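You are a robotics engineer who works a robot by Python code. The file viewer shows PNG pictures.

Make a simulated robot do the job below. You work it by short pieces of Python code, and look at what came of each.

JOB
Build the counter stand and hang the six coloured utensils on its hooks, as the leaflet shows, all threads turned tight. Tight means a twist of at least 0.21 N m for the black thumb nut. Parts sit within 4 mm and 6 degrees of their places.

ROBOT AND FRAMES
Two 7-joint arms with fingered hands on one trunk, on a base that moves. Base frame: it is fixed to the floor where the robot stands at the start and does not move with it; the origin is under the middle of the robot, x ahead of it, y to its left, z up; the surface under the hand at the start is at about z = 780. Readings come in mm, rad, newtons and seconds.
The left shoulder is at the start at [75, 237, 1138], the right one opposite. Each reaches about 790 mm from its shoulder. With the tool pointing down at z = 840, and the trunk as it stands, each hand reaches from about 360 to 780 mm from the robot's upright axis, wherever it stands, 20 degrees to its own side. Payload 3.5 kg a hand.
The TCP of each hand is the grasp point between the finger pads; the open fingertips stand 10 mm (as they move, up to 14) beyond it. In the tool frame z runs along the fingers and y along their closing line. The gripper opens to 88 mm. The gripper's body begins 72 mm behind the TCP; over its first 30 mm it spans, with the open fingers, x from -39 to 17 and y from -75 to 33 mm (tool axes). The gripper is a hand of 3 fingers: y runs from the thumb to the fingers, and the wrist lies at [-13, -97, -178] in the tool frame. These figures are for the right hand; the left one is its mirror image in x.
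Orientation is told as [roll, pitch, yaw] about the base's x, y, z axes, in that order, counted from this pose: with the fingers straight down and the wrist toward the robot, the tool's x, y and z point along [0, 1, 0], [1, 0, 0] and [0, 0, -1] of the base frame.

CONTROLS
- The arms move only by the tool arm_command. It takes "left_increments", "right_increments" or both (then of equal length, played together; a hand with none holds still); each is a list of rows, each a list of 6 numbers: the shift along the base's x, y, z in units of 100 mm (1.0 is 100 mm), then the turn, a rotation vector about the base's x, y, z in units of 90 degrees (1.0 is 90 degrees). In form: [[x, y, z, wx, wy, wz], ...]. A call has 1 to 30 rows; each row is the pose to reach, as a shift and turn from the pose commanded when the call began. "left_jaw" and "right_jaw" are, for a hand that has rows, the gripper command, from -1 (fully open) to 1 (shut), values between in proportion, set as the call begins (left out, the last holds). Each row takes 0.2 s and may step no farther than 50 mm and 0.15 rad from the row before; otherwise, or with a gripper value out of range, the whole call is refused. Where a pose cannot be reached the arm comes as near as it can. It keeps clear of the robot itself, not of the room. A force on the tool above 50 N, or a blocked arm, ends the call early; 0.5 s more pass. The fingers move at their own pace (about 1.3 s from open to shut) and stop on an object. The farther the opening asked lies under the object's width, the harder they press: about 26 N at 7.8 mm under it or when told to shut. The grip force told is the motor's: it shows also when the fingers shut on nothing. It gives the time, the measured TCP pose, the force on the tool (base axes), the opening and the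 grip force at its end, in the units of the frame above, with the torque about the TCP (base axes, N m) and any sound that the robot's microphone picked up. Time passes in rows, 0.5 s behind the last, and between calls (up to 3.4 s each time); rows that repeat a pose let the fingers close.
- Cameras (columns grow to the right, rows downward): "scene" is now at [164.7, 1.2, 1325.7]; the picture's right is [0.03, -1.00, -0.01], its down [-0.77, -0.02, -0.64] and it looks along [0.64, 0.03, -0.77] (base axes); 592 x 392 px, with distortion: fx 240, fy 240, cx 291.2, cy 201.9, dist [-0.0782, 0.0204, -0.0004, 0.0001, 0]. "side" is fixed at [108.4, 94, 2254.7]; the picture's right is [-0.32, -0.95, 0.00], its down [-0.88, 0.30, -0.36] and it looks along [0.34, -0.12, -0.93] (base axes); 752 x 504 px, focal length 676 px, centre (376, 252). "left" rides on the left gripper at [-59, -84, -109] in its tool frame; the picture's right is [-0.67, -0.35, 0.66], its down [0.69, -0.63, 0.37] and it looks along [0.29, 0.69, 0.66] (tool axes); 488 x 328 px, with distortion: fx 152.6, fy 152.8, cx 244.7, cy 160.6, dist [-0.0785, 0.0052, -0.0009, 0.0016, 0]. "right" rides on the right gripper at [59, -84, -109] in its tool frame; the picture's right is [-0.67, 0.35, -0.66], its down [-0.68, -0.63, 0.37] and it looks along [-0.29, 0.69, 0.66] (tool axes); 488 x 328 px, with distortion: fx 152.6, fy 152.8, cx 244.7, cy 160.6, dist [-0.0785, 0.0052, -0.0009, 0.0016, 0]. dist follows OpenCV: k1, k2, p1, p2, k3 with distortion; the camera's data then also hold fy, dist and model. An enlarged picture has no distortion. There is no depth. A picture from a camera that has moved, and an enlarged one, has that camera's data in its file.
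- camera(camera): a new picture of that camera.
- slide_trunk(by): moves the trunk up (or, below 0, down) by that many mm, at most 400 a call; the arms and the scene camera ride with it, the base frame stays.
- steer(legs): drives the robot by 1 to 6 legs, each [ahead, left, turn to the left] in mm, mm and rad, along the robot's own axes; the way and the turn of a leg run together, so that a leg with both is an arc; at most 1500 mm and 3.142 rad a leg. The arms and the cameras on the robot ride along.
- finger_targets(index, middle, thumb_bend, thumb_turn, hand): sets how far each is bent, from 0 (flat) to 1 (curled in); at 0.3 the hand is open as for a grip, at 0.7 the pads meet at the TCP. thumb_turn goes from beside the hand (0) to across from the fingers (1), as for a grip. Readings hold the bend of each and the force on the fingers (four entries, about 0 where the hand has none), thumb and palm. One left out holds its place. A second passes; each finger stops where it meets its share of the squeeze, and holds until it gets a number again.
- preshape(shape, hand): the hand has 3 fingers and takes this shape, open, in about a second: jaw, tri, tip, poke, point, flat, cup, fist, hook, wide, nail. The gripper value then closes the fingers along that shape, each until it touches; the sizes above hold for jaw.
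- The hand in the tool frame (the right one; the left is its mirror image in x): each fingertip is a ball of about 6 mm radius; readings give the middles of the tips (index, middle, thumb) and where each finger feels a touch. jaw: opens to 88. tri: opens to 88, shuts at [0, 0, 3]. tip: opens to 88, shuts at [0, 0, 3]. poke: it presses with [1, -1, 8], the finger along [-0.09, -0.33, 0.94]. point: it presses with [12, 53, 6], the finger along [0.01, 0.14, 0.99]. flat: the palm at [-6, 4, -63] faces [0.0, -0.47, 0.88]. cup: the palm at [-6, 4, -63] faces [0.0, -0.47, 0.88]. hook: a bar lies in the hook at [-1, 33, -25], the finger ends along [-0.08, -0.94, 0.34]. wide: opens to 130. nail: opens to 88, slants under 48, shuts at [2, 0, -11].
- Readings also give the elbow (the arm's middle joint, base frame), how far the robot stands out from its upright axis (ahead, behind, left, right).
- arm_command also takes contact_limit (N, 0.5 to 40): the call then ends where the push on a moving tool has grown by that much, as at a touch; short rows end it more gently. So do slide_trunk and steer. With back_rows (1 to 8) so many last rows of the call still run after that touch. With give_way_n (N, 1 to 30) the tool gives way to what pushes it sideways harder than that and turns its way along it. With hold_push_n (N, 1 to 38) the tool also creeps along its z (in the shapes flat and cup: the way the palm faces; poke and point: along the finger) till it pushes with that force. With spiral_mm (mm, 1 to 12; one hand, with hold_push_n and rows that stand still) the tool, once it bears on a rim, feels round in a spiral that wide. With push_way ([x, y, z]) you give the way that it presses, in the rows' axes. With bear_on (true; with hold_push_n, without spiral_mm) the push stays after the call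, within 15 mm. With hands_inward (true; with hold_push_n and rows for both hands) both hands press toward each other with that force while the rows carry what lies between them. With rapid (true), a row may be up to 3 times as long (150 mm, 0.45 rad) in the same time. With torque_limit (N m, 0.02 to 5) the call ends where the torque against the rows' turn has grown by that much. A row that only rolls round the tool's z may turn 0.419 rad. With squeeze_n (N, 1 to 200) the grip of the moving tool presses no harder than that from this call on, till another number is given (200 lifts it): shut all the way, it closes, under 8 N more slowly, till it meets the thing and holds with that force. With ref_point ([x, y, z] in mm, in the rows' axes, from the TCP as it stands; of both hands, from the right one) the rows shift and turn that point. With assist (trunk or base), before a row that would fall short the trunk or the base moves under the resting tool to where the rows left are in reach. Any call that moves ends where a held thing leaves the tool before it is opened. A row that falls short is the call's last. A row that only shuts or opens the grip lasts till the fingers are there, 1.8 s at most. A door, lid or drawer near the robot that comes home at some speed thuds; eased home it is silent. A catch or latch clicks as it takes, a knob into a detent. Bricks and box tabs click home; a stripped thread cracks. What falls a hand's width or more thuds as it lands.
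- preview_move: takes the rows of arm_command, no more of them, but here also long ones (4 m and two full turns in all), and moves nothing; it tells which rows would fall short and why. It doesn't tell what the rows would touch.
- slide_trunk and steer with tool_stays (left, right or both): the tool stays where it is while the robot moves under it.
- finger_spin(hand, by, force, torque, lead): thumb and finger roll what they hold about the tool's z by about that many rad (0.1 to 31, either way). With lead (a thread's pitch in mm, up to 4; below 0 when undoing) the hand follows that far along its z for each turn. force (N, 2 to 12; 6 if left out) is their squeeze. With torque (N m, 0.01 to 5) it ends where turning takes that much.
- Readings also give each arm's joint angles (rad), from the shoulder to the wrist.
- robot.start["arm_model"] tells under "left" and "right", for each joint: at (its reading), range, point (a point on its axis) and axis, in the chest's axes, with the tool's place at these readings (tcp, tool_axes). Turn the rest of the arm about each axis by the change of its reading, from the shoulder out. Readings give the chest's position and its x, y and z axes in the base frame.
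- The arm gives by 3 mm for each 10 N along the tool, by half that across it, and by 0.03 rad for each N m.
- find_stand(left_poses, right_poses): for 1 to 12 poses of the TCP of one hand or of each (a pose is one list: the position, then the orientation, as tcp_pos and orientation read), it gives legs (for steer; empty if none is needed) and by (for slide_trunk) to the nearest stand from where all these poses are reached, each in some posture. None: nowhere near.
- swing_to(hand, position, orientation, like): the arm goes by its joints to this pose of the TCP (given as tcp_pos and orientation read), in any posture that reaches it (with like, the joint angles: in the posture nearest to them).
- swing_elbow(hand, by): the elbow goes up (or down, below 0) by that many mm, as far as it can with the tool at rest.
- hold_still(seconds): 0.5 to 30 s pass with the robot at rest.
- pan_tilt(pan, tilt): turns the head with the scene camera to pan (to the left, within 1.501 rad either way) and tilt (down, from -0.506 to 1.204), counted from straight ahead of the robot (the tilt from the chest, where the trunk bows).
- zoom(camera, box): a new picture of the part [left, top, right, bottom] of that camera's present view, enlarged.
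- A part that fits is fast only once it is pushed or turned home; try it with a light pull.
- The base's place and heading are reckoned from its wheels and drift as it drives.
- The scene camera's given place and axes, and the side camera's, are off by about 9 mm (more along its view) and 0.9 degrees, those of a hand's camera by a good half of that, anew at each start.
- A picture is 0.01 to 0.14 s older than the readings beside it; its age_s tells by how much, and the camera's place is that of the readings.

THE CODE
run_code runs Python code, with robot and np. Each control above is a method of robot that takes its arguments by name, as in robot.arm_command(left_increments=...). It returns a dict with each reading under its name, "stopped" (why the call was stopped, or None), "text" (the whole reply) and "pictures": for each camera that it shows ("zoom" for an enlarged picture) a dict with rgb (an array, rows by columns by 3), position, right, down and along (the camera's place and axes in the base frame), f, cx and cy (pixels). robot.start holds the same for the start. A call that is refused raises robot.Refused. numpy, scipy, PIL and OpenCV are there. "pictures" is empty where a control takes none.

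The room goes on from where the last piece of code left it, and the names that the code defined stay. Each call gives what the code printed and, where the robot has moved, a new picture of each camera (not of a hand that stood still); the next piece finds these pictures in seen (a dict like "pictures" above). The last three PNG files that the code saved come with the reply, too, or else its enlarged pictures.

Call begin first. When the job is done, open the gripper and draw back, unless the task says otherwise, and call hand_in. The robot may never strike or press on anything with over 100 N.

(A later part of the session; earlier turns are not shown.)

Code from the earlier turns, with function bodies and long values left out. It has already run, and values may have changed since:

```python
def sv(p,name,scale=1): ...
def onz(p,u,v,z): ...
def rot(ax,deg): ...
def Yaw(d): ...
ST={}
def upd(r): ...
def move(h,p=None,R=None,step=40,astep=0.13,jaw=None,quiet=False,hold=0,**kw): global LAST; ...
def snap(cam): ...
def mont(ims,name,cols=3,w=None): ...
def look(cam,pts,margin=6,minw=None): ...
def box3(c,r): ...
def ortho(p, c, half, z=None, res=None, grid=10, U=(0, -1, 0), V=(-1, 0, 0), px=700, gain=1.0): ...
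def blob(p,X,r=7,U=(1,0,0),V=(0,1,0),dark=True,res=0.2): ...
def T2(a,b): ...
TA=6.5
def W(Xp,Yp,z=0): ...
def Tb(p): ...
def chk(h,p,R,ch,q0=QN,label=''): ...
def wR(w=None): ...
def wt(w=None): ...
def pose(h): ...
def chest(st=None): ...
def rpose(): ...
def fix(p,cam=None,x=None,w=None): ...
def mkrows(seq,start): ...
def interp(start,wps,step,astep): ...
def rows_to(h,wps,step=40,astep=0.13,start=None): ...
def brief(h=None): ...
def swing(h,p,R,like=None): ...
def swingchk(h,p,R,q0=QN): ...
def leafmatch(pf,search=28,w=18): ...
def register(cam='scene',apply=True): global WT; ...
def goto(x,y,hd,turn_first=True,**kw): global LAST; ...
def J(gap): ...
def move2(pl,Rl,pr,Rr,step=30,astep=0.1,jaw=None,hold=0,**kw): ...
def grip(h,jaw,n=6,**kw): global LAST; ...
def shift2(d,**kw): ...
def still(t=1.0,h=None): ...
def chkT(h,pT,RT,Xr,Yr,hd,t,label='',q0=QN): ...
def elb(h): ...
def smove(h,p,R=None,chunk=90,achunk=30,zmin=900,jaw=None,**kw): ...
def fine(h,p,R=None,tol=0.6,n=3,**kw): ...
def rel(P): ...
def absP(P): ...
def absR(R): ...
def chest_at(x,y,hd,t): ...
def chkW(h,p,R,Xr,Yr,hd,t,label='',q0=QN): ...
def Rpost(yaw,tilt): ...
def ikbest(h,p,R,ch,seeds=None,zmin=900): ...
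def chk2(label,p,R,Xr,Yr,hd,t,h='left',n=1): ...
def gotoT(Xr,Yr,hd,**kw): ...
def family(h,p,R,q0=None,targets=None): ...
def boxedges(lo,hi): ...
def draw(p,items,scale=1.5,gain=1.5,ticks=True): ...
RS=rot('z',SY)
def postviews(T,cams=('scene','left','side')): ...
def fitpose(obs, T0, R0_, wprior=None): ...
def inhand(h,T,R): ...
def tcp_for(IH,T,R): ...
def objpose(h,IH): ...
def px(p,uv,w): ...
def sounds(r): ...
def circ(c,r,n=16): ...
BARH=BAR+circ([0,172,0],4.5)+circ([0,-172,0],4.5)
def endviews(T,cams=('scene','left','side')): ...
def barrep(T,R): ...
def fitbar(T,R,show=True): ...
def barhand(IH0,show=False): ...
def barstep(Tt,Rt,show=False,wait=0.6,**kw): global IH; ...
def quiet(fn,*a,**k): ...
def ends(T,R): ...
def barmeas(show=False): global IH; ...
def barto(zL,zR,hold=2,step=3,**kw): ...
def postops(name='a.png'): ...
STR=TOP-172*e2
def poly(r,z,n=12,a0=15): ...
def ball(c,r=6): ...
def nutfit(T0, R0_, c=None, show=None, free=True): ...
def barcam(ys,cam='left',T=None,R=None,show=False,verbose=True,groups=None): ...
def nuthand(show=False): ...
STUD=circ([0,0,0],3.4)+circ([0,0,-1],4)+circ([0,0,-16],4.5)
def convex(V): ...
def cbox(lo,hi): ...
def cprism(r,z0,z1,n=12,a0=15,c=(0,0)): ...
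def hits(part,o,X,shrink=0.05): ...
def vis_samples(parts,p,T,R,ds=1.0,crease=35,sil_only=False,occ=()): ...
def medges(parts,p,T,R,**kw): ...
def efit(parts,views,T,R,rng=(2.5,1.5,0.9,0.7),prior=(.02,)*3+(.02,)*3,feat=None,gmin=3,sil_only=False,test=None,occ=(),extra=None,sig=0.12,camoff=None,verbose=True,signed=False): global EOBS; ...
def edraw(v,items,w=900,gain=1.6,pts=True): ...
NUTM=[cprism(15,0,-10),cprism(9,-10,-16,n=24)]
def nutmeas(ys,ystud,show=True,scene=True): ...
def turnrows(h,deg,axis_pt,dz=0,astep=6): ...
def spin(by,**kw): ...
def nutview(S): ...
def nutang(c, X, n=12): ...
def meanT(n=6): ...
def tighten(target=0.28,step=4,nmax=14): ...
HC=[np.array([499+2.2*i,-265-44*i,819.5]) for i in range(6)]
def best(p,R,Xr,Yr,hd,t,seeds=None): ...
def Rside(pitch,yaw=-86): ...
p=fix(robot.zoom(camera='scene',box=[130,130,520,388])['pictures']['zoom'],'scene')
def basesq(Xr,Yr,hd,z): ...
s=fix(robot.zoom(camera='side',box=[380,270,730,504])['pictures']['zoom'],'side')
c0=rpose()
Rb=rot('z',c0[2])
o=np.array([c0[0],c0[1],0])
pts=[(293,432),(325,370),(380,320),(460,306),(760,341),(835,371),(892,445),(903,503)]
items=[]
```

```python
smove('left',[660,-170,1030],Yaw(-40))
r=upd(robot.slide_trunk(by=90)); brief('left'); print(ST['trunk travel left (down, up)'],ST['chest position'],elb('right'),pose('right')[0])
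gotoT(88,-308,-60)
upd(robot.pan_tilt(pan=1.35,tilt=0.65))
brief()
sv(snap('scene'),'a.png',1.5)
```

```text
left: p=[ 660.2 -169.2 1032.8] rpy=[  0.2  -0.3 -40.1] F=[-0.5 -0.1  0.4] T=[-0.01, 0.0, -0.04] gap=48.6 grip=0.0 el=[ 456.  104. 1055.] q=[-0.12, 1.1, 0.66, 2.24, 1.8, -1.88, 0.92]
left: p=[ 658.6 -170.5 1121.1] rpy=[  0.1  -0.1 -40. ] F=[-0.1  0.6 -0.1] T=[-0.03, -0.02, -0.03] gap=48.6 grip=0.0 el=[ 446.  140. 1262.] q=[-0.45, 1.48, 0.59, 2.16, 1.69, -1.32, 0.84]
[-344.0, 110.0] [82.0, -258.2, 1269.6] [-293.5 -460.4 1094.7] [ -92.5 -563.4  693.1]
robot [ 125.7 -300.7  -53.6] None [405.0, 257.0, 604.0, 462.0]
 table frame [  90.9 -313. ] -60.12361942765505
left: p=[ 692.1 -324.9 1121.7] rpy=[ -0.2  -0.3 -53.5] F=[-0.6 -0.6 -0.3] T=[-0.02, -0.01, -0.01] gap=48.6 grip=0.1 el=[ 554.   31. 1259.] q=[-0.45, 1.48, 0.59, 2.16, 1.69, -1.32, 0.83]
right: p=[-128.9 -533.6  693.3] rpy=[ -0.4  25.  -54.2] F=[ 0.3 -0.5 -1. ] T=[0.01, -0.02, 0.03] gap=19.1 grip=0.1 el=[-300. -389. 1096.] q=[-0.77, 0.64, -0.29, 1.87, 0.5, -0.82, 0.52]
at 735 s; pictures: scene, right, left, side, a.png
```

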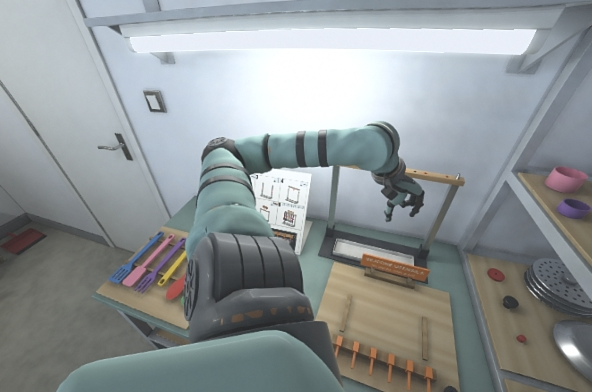

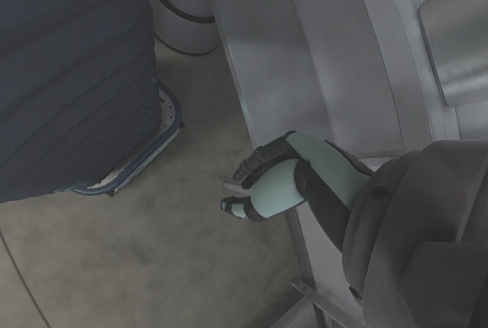

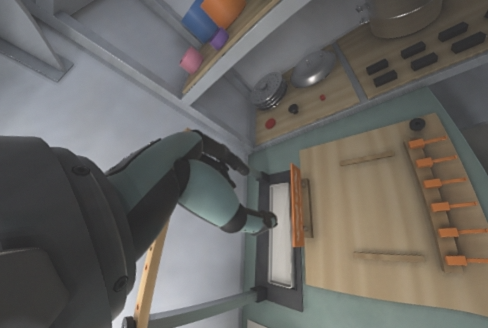

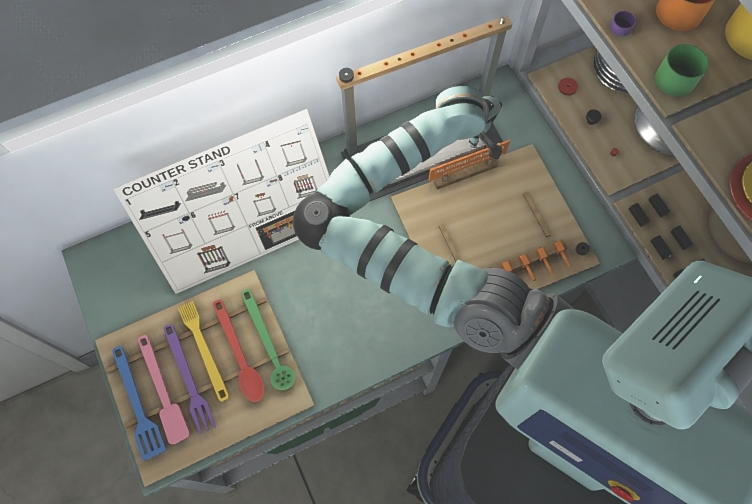

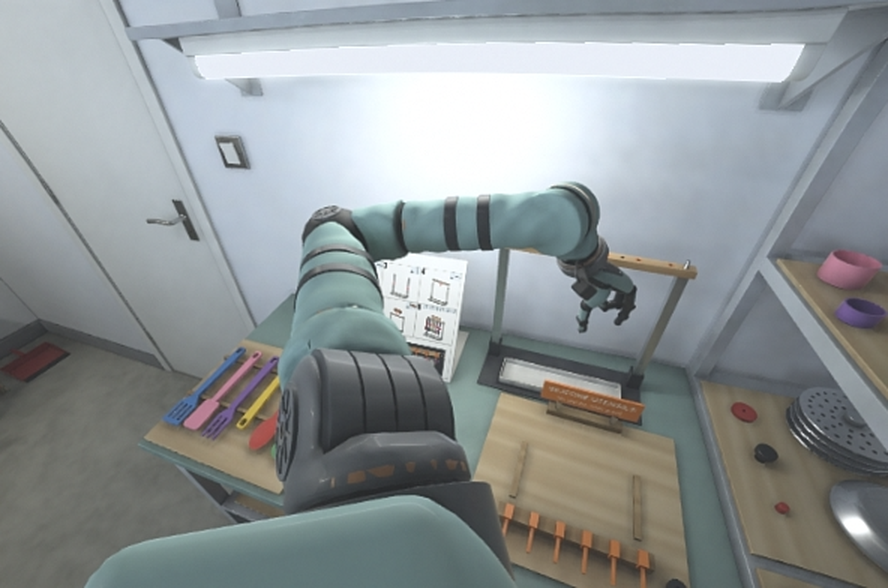

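```python
NF=np.array([491,-541,801.])
smove('left',[560,-480,980],Yaw(-55))
smove('left',NF+[0,0,100],Yaw(-55))
register()
sv(snap('scene'),'a.png',1.5)
```

```text
left: p=[ 560.1 -479.6  978.4] rpy=[  0.2   0.  -54.8] F=[-0.6 -0.8  0.5] T=[0.0, -0.01, -0.02] gap=48.6 grip=0.0 el=[ 598. -121. 1132.] q=[0.4, 1.06, -0.61, 2.26, 1.02, -1.61, 1.5]
left: p=[ 491.6 -539.9  901.8] rpy=[  0.1  -0.1 -54.9] F=[ 0.7  0.1 -0.1] T=[-0.01, -0.01, -0.01] gap=48.6 grip=0.0 el=[ 549. -187. 1059.] q=[0.44, 0.71, -0.83, 2.06, 0.72, -1.67, 1.57]
register n 70 WT [ 4.6 -5.2 -1.4] nuis [-0.  -0.  -0.1 -0.1 -0.4  0.6] res 0.03
at 741 s; pictures: scene, left, side, a.png
```

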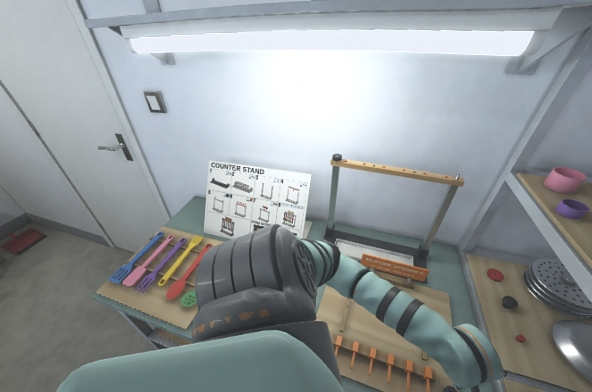

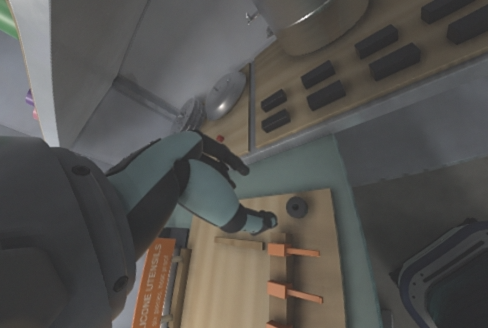

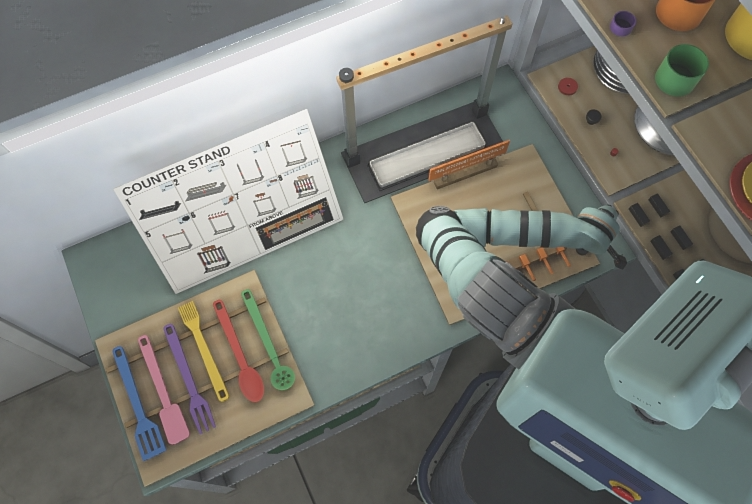

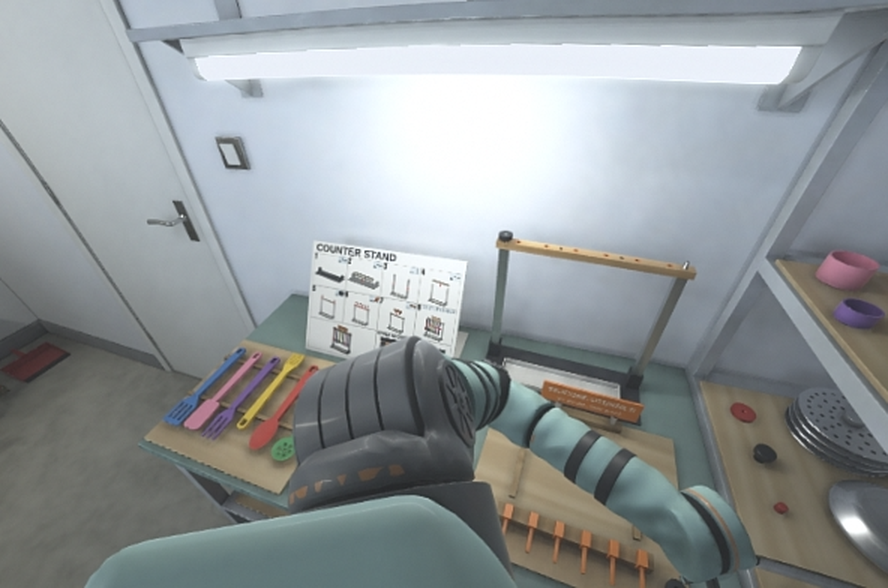

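```python
move('left',NF+[0,0,35],Yaw(-35),step=20)
def nutfind(X0,z=None):
    c=look('left',box3(X0-[0,0,4],22)); uv,X,d=blob(c,X0,r=9); sc,T,a=nutang(c,X); return c,X,T,a,sc
c,X,T,a,sc=nutfind(NF); print(X,T,a,sc)
sv({'rgb':edraw(c,[(NUTM,X,rot('z',a),(255,0,0))],pts=False)},'a.png')
```

```text
left: p=[ 490.8 -542.3  835.3] rpy=[  0.2   0.1 -35.1] F=[-0.3  1.2  0. ] T=[0.02, -0.02, 0.01] gap=48.6 grip=0.1 el=[ 501. -200. 1019.] q=[0.36, 0.52, -0.85, 1.84, 0.51, -1.76, 1.86]
[ 493.6 -539.6  801. ] [ 492.7 -540.1  802.7] 18.622094429491728 96
at 743 s; pictures: scene, left, side, a.png
```

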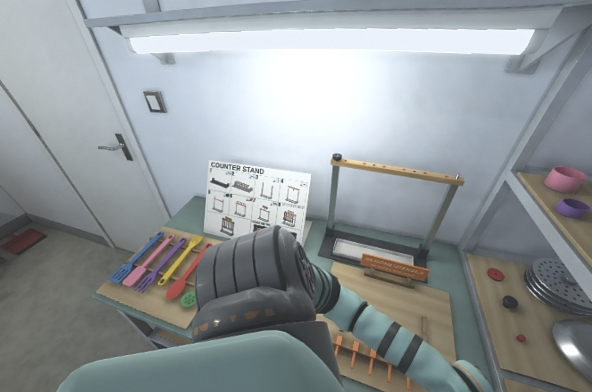

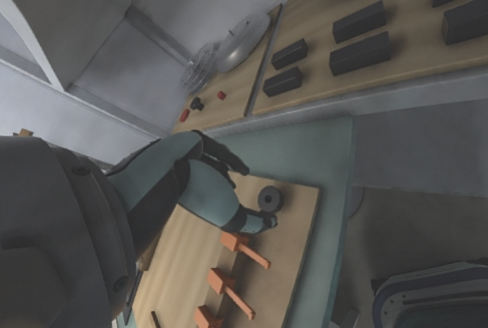

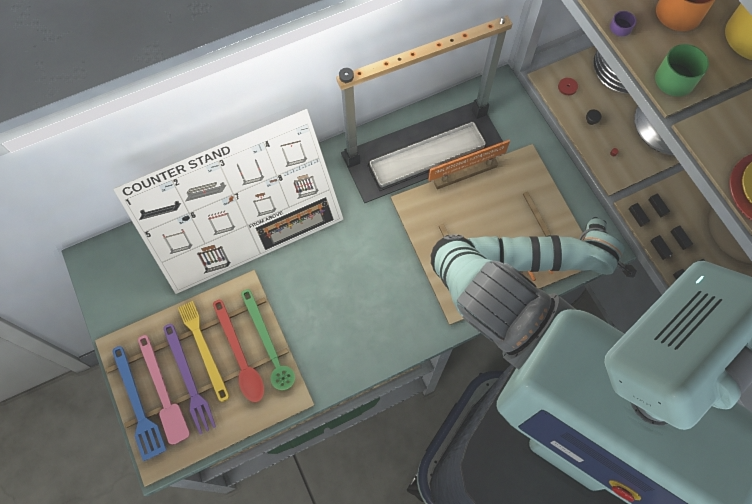

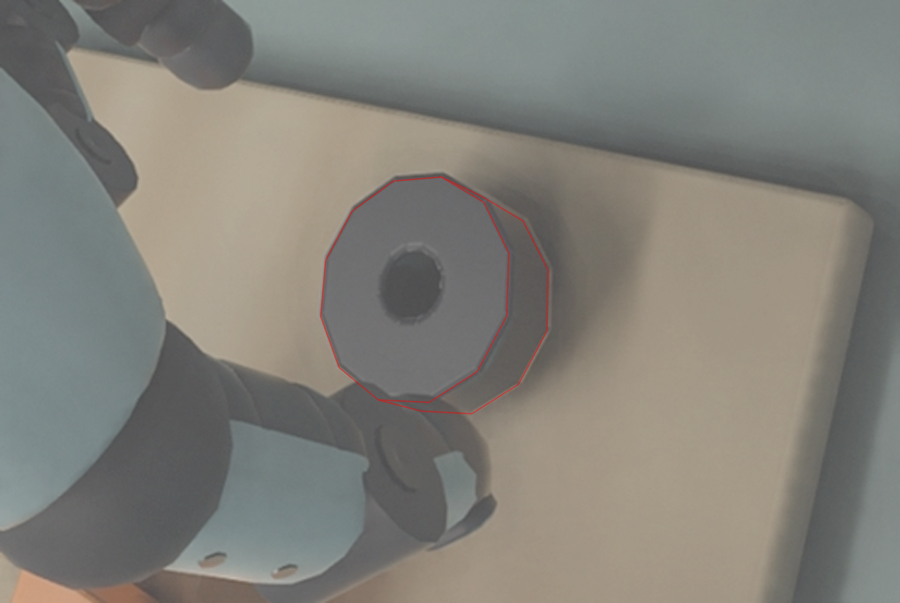

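```python
NF=np.array([493.0,-540.0,802.]); ya=a-60
move('left',NF+[0,0,15],Yaw(ya),step=15,jaw=J(46),quiet=True)
move('left',NF+[0,0,-2],Yaw(ya),step=6,contact_limit=5,quiet=True)
fine('left',NF+[0,0,-2],Yaw(ya))
c,X,T,a2,sc=nutfind(NF); p,R=pose('left'); print(X,T,a2,'tool',R.T@(X-p),R.T@(T-p))
o_=R.T@(X-p)
if abs(o_[0]-0.4)>1.0:
    fine('left',p+R@[o_[0]-0.4,o_[1]+1,0],R); c,X,T,a2,sc=nutfind(NF); p,R=pose('left'); print('tool',R.T@(X-p))
grip('left',1,n=8,squeeze_n=10)
p,R=pose('left'); move('left',p+[0,0,40],R,step=8)
p,R=pose('left'); NIH=(np.array([0.6,-1.5,-2.4]),R.T@rot('z',ya))
T,Rn=objpose('left',NIH); c=look('left',box3(p+R@[0,0,8],24)); uv,X,d=blob(c,T,r=8); print('tool',R.T@(X-p),ST['left_fingertips'],ST['left_touch'])
sv({'rgb':edraw(c,[(NUTM,X,Rn,(255,0,0))],pts=False)},'a.png')
```

```text
left: p=[ 490.8 -539.2  798.9] rpy=[ -0.2   0.4 -41.4] F=[0.3 0.2 0.9] T=[0.0, -0.04, -0.02] gap=45.7 grip=0.1 el=[ 509. -193. 1024.] q=[0.37, 0.56, -0.93, 1.75, 0.43, -1.53, 1.76]
[ 490.3 -546.1  802. ] [ 490.4 -546.1  802.5] 4.698033803256705 tool [-5.5  4.1 -3.1] [-5.5  4.1 -3.6]
left: p=[ 490.7 -547.3  798.9] rpy=[ -0.1   0.5 -41.8] F=[ 0.2 -0.4  0.2] T=[-0.04, -0.02, 0.03] gap=45.7 grip=0.0 el=[ 511. -205. 1028.] q=[0.4, 0.55, -0.94, 1.73, 0.44, -1.52, 1.76]
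tool [ 8.4 -4.2 -3.1]
left: p=[ 490.6 -547.3  799.1] rpy=[ -0.1   0.5 -41.9] F=[ 0.  -1.   0.6] T=[-0.03, -0.02, 0.0] gap=21.1 grip=4.6 el=[ 511. -205. 1028.] q=[0.4, 0.55, -0.94, 1.73, 0.44, -1.52, 1.76]
   tips [[0.0, 15.2, 2.4], [7.0, -3.5, -45.6], [-0.9, -17.0, 2.6]] ff [4.1, 0.0, 0.0, 0.0, 3.1, 0.0] [('left_touch', [[1.0, 12.1, 4.6], None, [1.7, -14.1, 1.7]])]
left: p=[ 491.9 -547.6  838.6] rpy=[ -0.1   0.5 -41.9] F=[ 0.   0.2 -0.5] T=[0.01, 0.0, -0.02] gap=21.0 grip=4.7 el=[ 514. -198. 1032.] q=[0.39, 0.56, -0.87, 1.85, 0.53, -1.67, 1.75]
tool [11.  -5.3 -2.4] [[0.0, 15.2, 2.4], [7.0, -3.5, -45.6], [-0.9, -17.0, 2.6]] [[1.4, 11.0, 1.9], None, [2.4, -15.0, 2.5]]
at 752 s; pictures: scene, left, side, a.png
```

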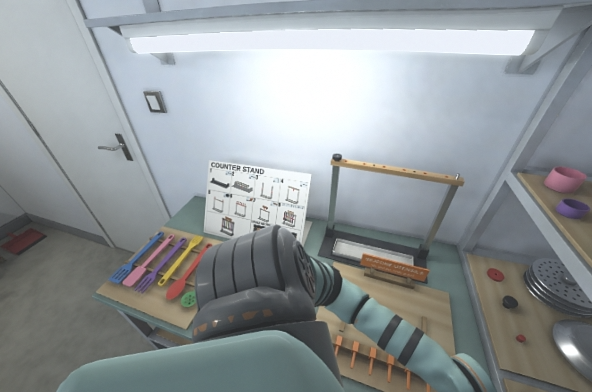

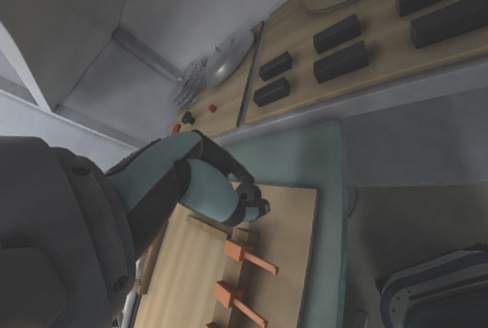

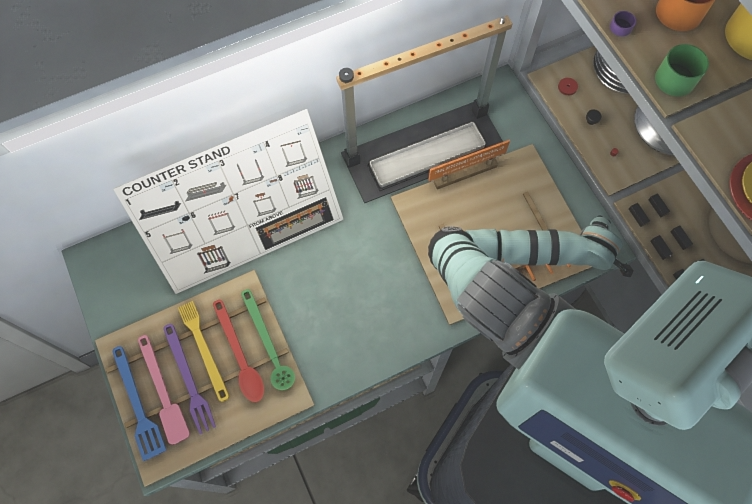

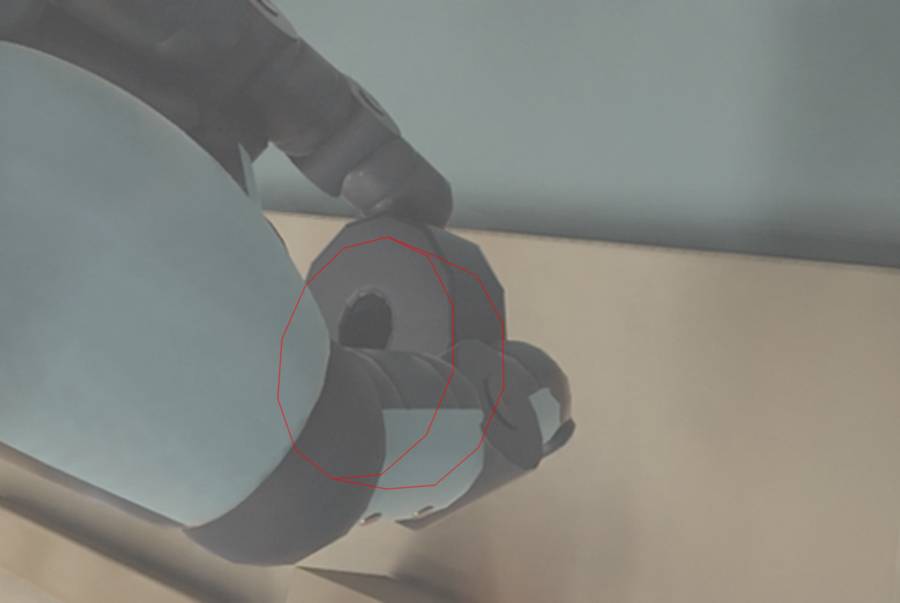

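```python
p,R=pose('left')
move('left',[490.8,-547.4,799.0],R,step=6,contact_limit=4)
grip('left',J(48),n=6)
p,R=pose('left')
c=look('left',box3(NF-[0,0,4],24))
mont([ortho(c,NF,25,grid=5,gain=2),draw(c,[],scale=700/488,gain=2)],'a.png',2)
```

```text
left: p=[ 489.6 -547.1  799.7] rpy=[ -0.1   0.4 -41.9] F=[ 0.7 -0.6  1.7] T=[-0.02, -0.03, 0.0] gap=20.8 grip=4.9 el=[ 511. -203. 1025.] q=[0.39, 0.55, -0.94, 1.73, 0.44, -1.52, 1.75]
left: p=[ 489.5 -546.9  799.2] rpy=[ -0.1   0.5 -41.9] F=[ 0.5 -0.1  0.4] T=[-0.02, -0.01, 0.03] gap=47.9 grip=0.1 el=[ 506. -201. 1024.] q=[0.39, 0.54, -0.94, 1.73, 0.44, -1.52, 1.75]
   tips [[0.0, 29.6, 3.7], [6.8, -2.8, -39.6], [0.7, -31.4, 2.0]] ff [0.0, 0.0, 0.1, 0.0, 0.0, 0.1] []
at 757 s; pictures: scene, left, side, a.png
```

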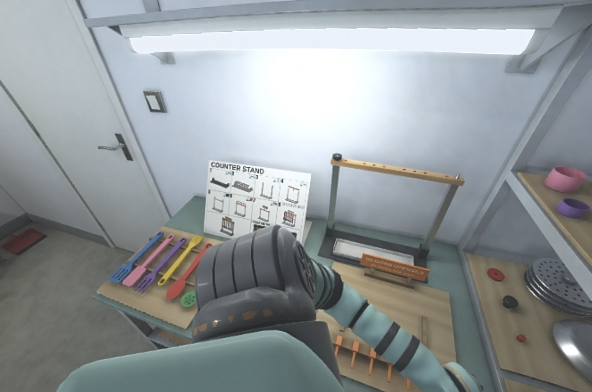

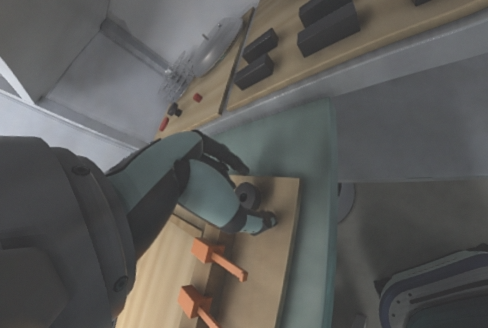

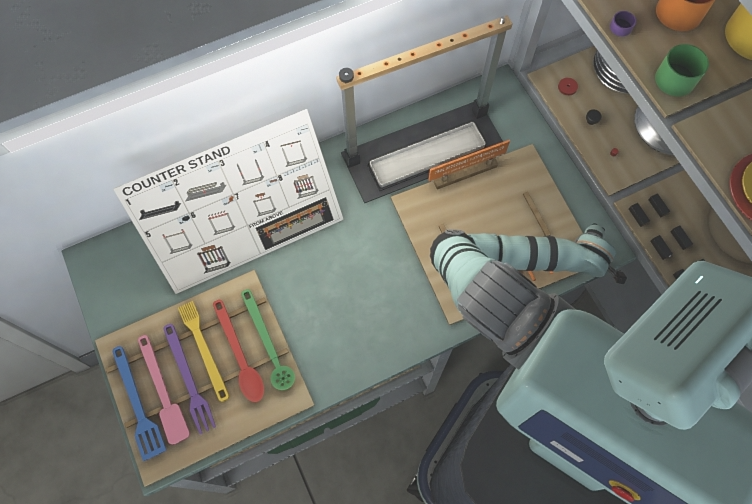

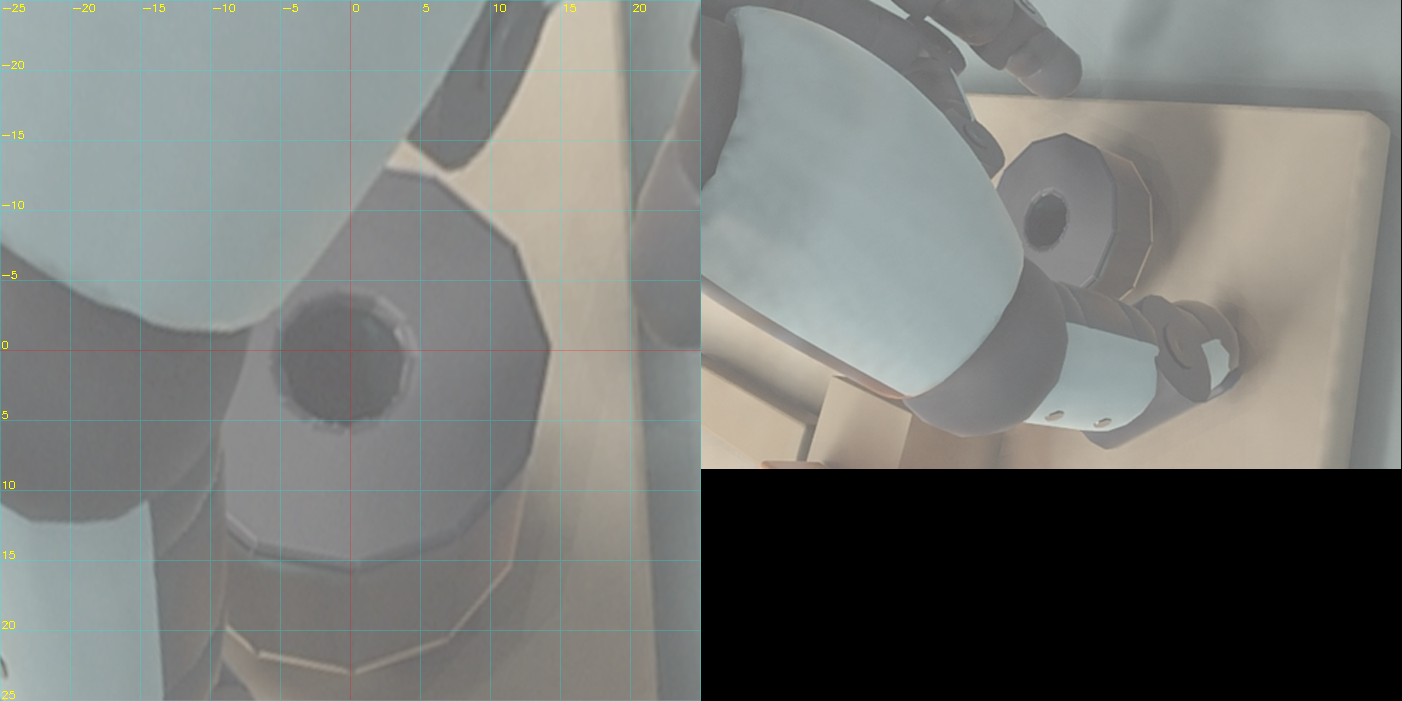

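```python
NF=np.array([492.2,-539.3,802.])
fine('left',NF+[0,0,-2.5],Yaw(-41.5),contact_limit=5)
p,R=pose('left'); c=look('left',box3(NF-[0,0,4],24))
mont([ortho(c,[p[0],p[1],801.5],25,grid=5,gain=2,U=R[:,0],V=R[:,1]),draw(c,[],scale=700/488,gain=2)],'a.png',2)
```

```text
left: p=[ 492.7 -538.3  800.2] rpy=[  0.2  -0.2 -41.4] F=[0.2 0.7 0.5] T=[-0.02, -0.02, 0.03] gap=47.8 grip=0.0 el=[ 509. -194. 1025.] q=[0.37, 0.56, -0.93, 1.76, 0.42, -1.53, 1.76]
at 759 s; pictures: scene, left, side, a.png
```

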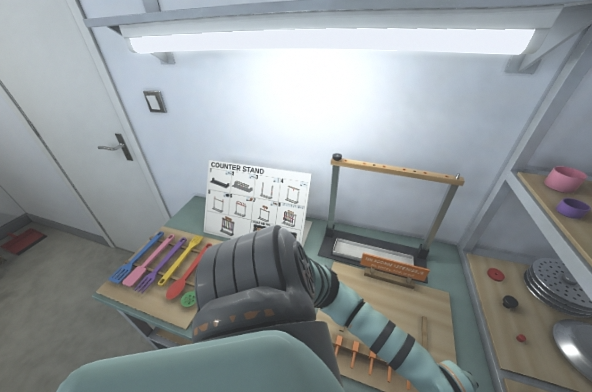

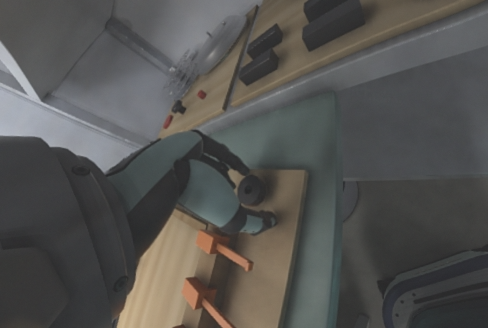

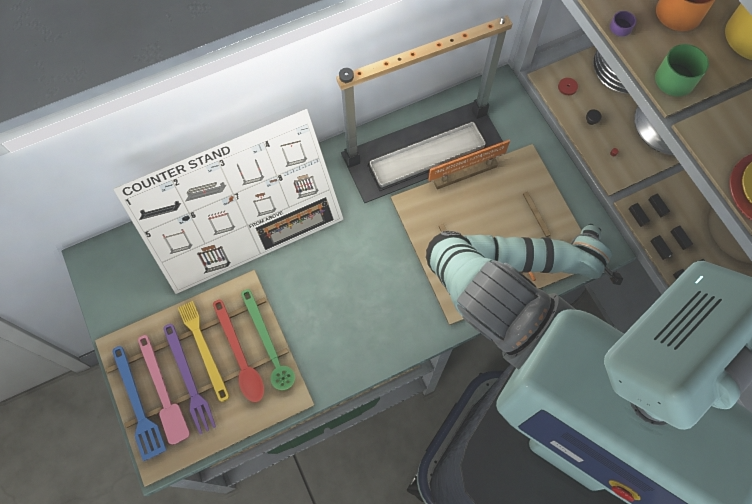

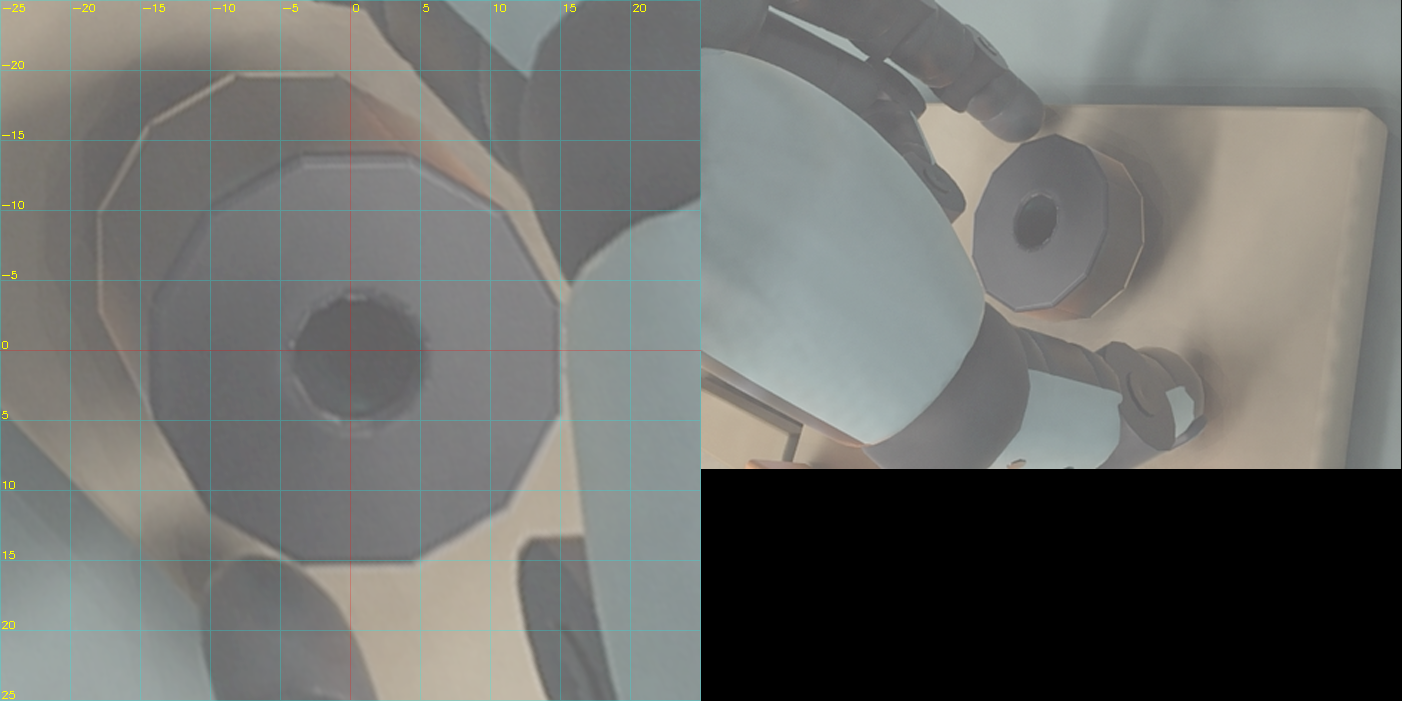

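```python
HV=[look('left',[HC[5]+[-65,15,-35],HC[5]+[20,-15,0],HC[5]+[-65,-15,-35],HC[5]+[20,15,0]])]
grip('left',1,n=8,squeeze_n=10)
p,R=pose('left'); move('left',p+[0,0,40],R,step=8)
p,R=pose('left'); NIH=(np.array([0.6,-0.5,-2.0]),R.T@rot('z',-41.4))
HV.append(look('left',[HC[5]+[-65,15,-35],HC[5]+[20,-15,0],HC[5]+[-65,-15,-35],HC[5]+[20,15,0]]))
T,Rn=objpose('left',NIH); c=look('left',box3(p+R@[0,0,8],24)); uv,X,d=blob(c,T,r=7); print('tool',R.T@(X-p),d,ST['left_fingertips'],ST['left_touch'])
im=edraw(c,[(NUTM,X,Rn,(255,0,0))],pts=False)
if ST['left_grip_force']>8:
    smove('left',[560,-500,980],Yaw(-35)); smove('left',[770,-460,1130],Yaw(-10)); smove('left',STR+[-40,0,28],Yaw(0))
mont([im]+[draw(x,[],scale=900/488,gain=1.7) for x in HV],'a.png',2)
```

```text
left: p=[ 492.7 -538.3  800.2] rpy=[  0.2  -0.2 -41.4] F=[ 0.5  0.2 -0.2] T=[0.01, 0.01, -0.01] gap=23.2 grip=10.1 el=[ 512. -194. 1026.] q=[0.37, 0.56, -0.93, 1.76, 0.42, -1.53, 1.76]
   tips [[-0.6, 15.8, 3.1], [6.3, -1.9, -49.3], [0.2, -20.2, 2.7]] ff [9.3, 0.0, 0.1, 0.0, 9.5, 0.0] [('left_touch', [[0.6, 12.1, 3.4], None, [-0.1, -16.2, 2.8]])]
left: p=[ 493.8 -539.3  839.8] rpy=[ -0.2   0.  -41.3] F=[-0.6  0.9  0.9] T=[-0.03, -0.01, 0.0] gap=23.2 grip=9.6 el=[ 514. -192. 1028.] q=[0.38, 0.59, -0.88, 1.88, 0.53, -1.67, 1.77]
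tool [ 2.9 -3.  -2. ] 9.271954166221823 [[-0.6, 15.8, 3.1], [6.3, -1.9, -49.3], [0.2, -20.2, 2.7]] [[-0.3, 12.6, 2.3], None, [0.2, -15.4, 3.1]]
left: p=[ 561.1 -499.4  979.4] rpy=[  0.1   0.2 -35.1] F=[ 0.2 -0.5 -0.2] T=[0.03, -0.02, 0.02] gap=23.2 grip=10.1 el=[ 558. -168. 1063.] q=[0.4, 0.74, -0.51, 2.2, 1.03, -2.14, 1.86]
left: p=[ 767.9 -461.2 1129.4] rpy=[ -0.1   0.1 -10. ] F=[ 0.3  1.  -0.5] T=[0.02, -0.01, -0.01] gap=22.9 grip=10.3 el=[ 617. -185. 1170.] q=[0.7, 0.98, -0.17, 1.75, 1.43, -2.35, 1.88]
left: p=[ 875.4 -459.8 1166.3] rpy=[-0.1 -0.2  0.2] F=[ 0.  -0.2  0. ] T=[-0.01, 0.02, -0.01] gap=23.8 grip=9.6 el=[ 631. -235. 1217.] q=[0.97, 0.97, -0.22, 1.23, 1.18, -2.12, 1.61]
at 772 s; pictures: scene, left, side, a.png
```

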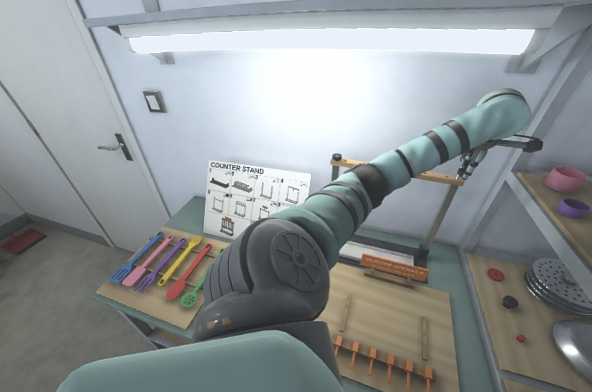

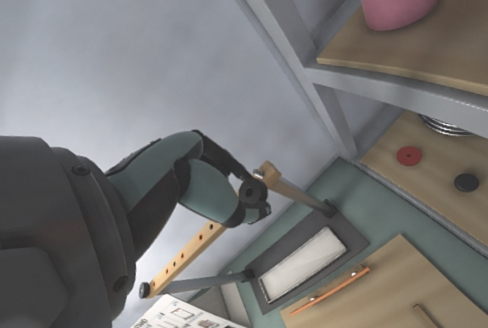

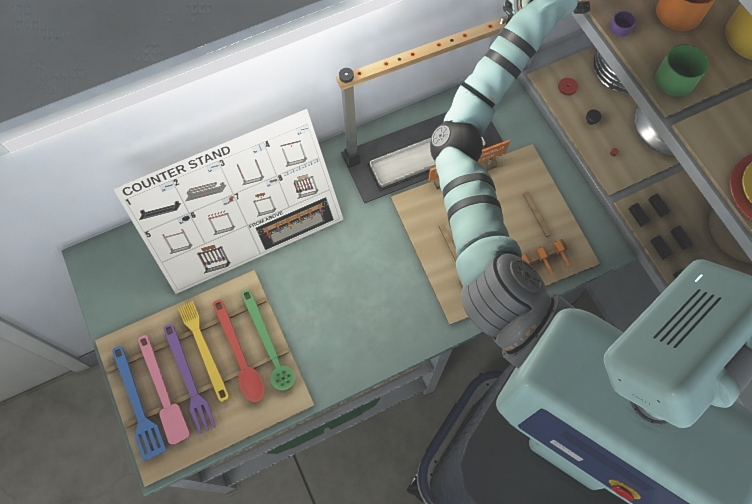

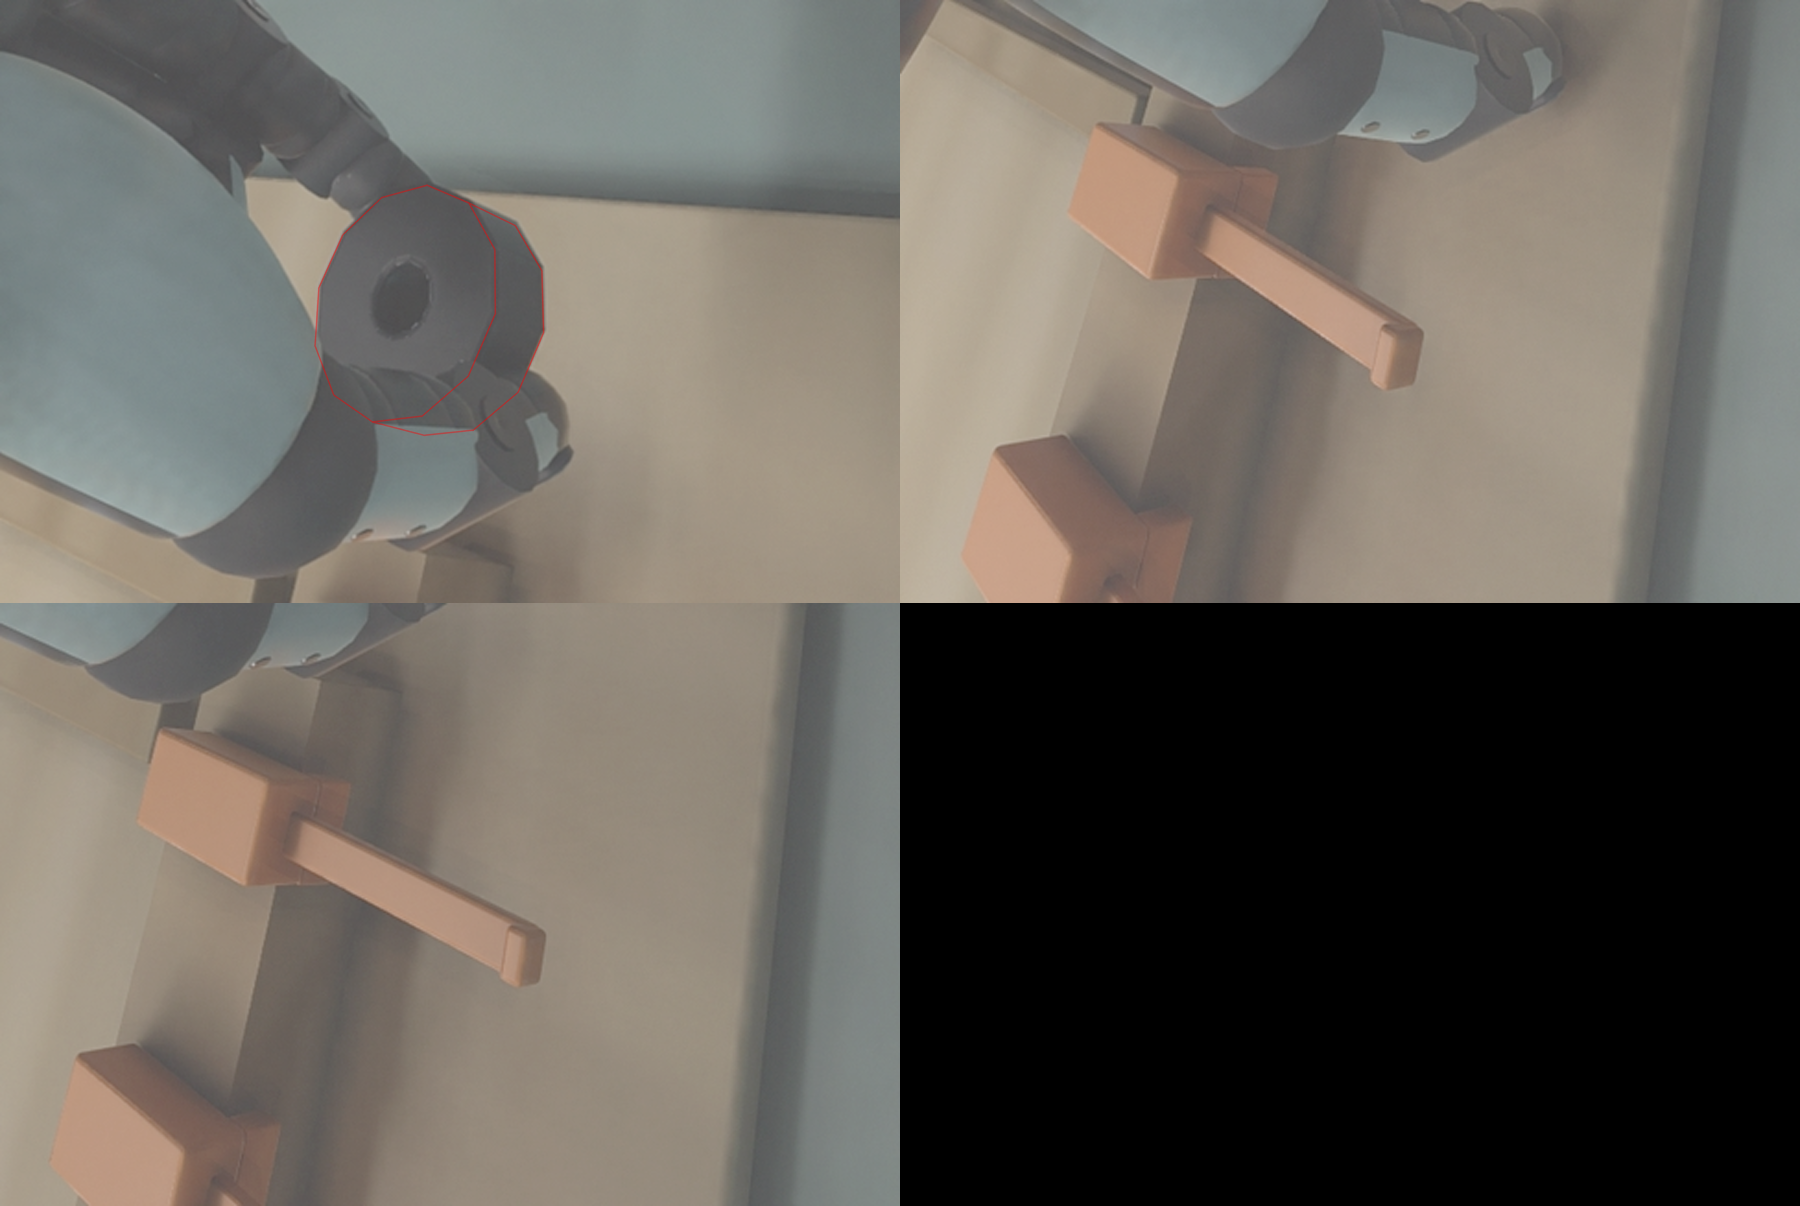

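```python
p,R=pose('left'); NIH=(np.array([2.0,-2.5,-2.0]),NIH[1])
def nutmeas(ys,ystud,show=True):
    p,R=pose('left'); T,Rn=objpose('left',NIH)
    c=look('left',box3(p+R@[0,0,8],28)); uv,X,d=blob(c,T,r=7,U=Rn[:,0],V=Rn[:,1])
    Tb_,Rb,V=barcam(ys)
    S=Tb_+Rb@[0,ystud,16]; B=X+Rn@[0,0,-14]
    print('nut top (tool)',R.T@(X-p),'d %.1f'%d,'| nut bottom - stud tip (e1,e2,z)',RS.T@(B-S),'F',ST['left_wrist_force'])
    if show:
        it=[(NUTM,X,Rn,(255,0,0)),(STUD,S,Rb,(0,255,0)),(BARH,Tb_,Rb,(255,0,0))]
        a=look('scene',box3(S,22)); U=np.cross([0,0,1],a['position']-S); U/=np.linalg.norm(U)
        mont([edraw(c,it),edraw(V[0],it),ortho(a,S,(30,20),U=U,V=(0,0,-1),grid=5,px=900,gain=1.5),edraw(look('side',box3(S,22)),it)],'a.png',2)
    return B-S,X,Rn,S
d,T,Rn,S=nutmeas([-58,-29,29,58,87],-172)
```

```text
barcam left [np.float64(-58.0), np.float64(-29.0), np.float64(29.0), np.float64(58.0), np.float64(87.0)] rms 0.07 dT [-0.7 -1.4  1.2] drot [ 0.1 -0.  -0.3]
nut top (tool) [ 2.4 -3.6 -2. ] d 9.0 | nut bottom - stud tip (e1,e2,z) [-41.    6.2  15.5] F [0.0, -0.2, 0.0]
at 772 s; pictures: a.png
```

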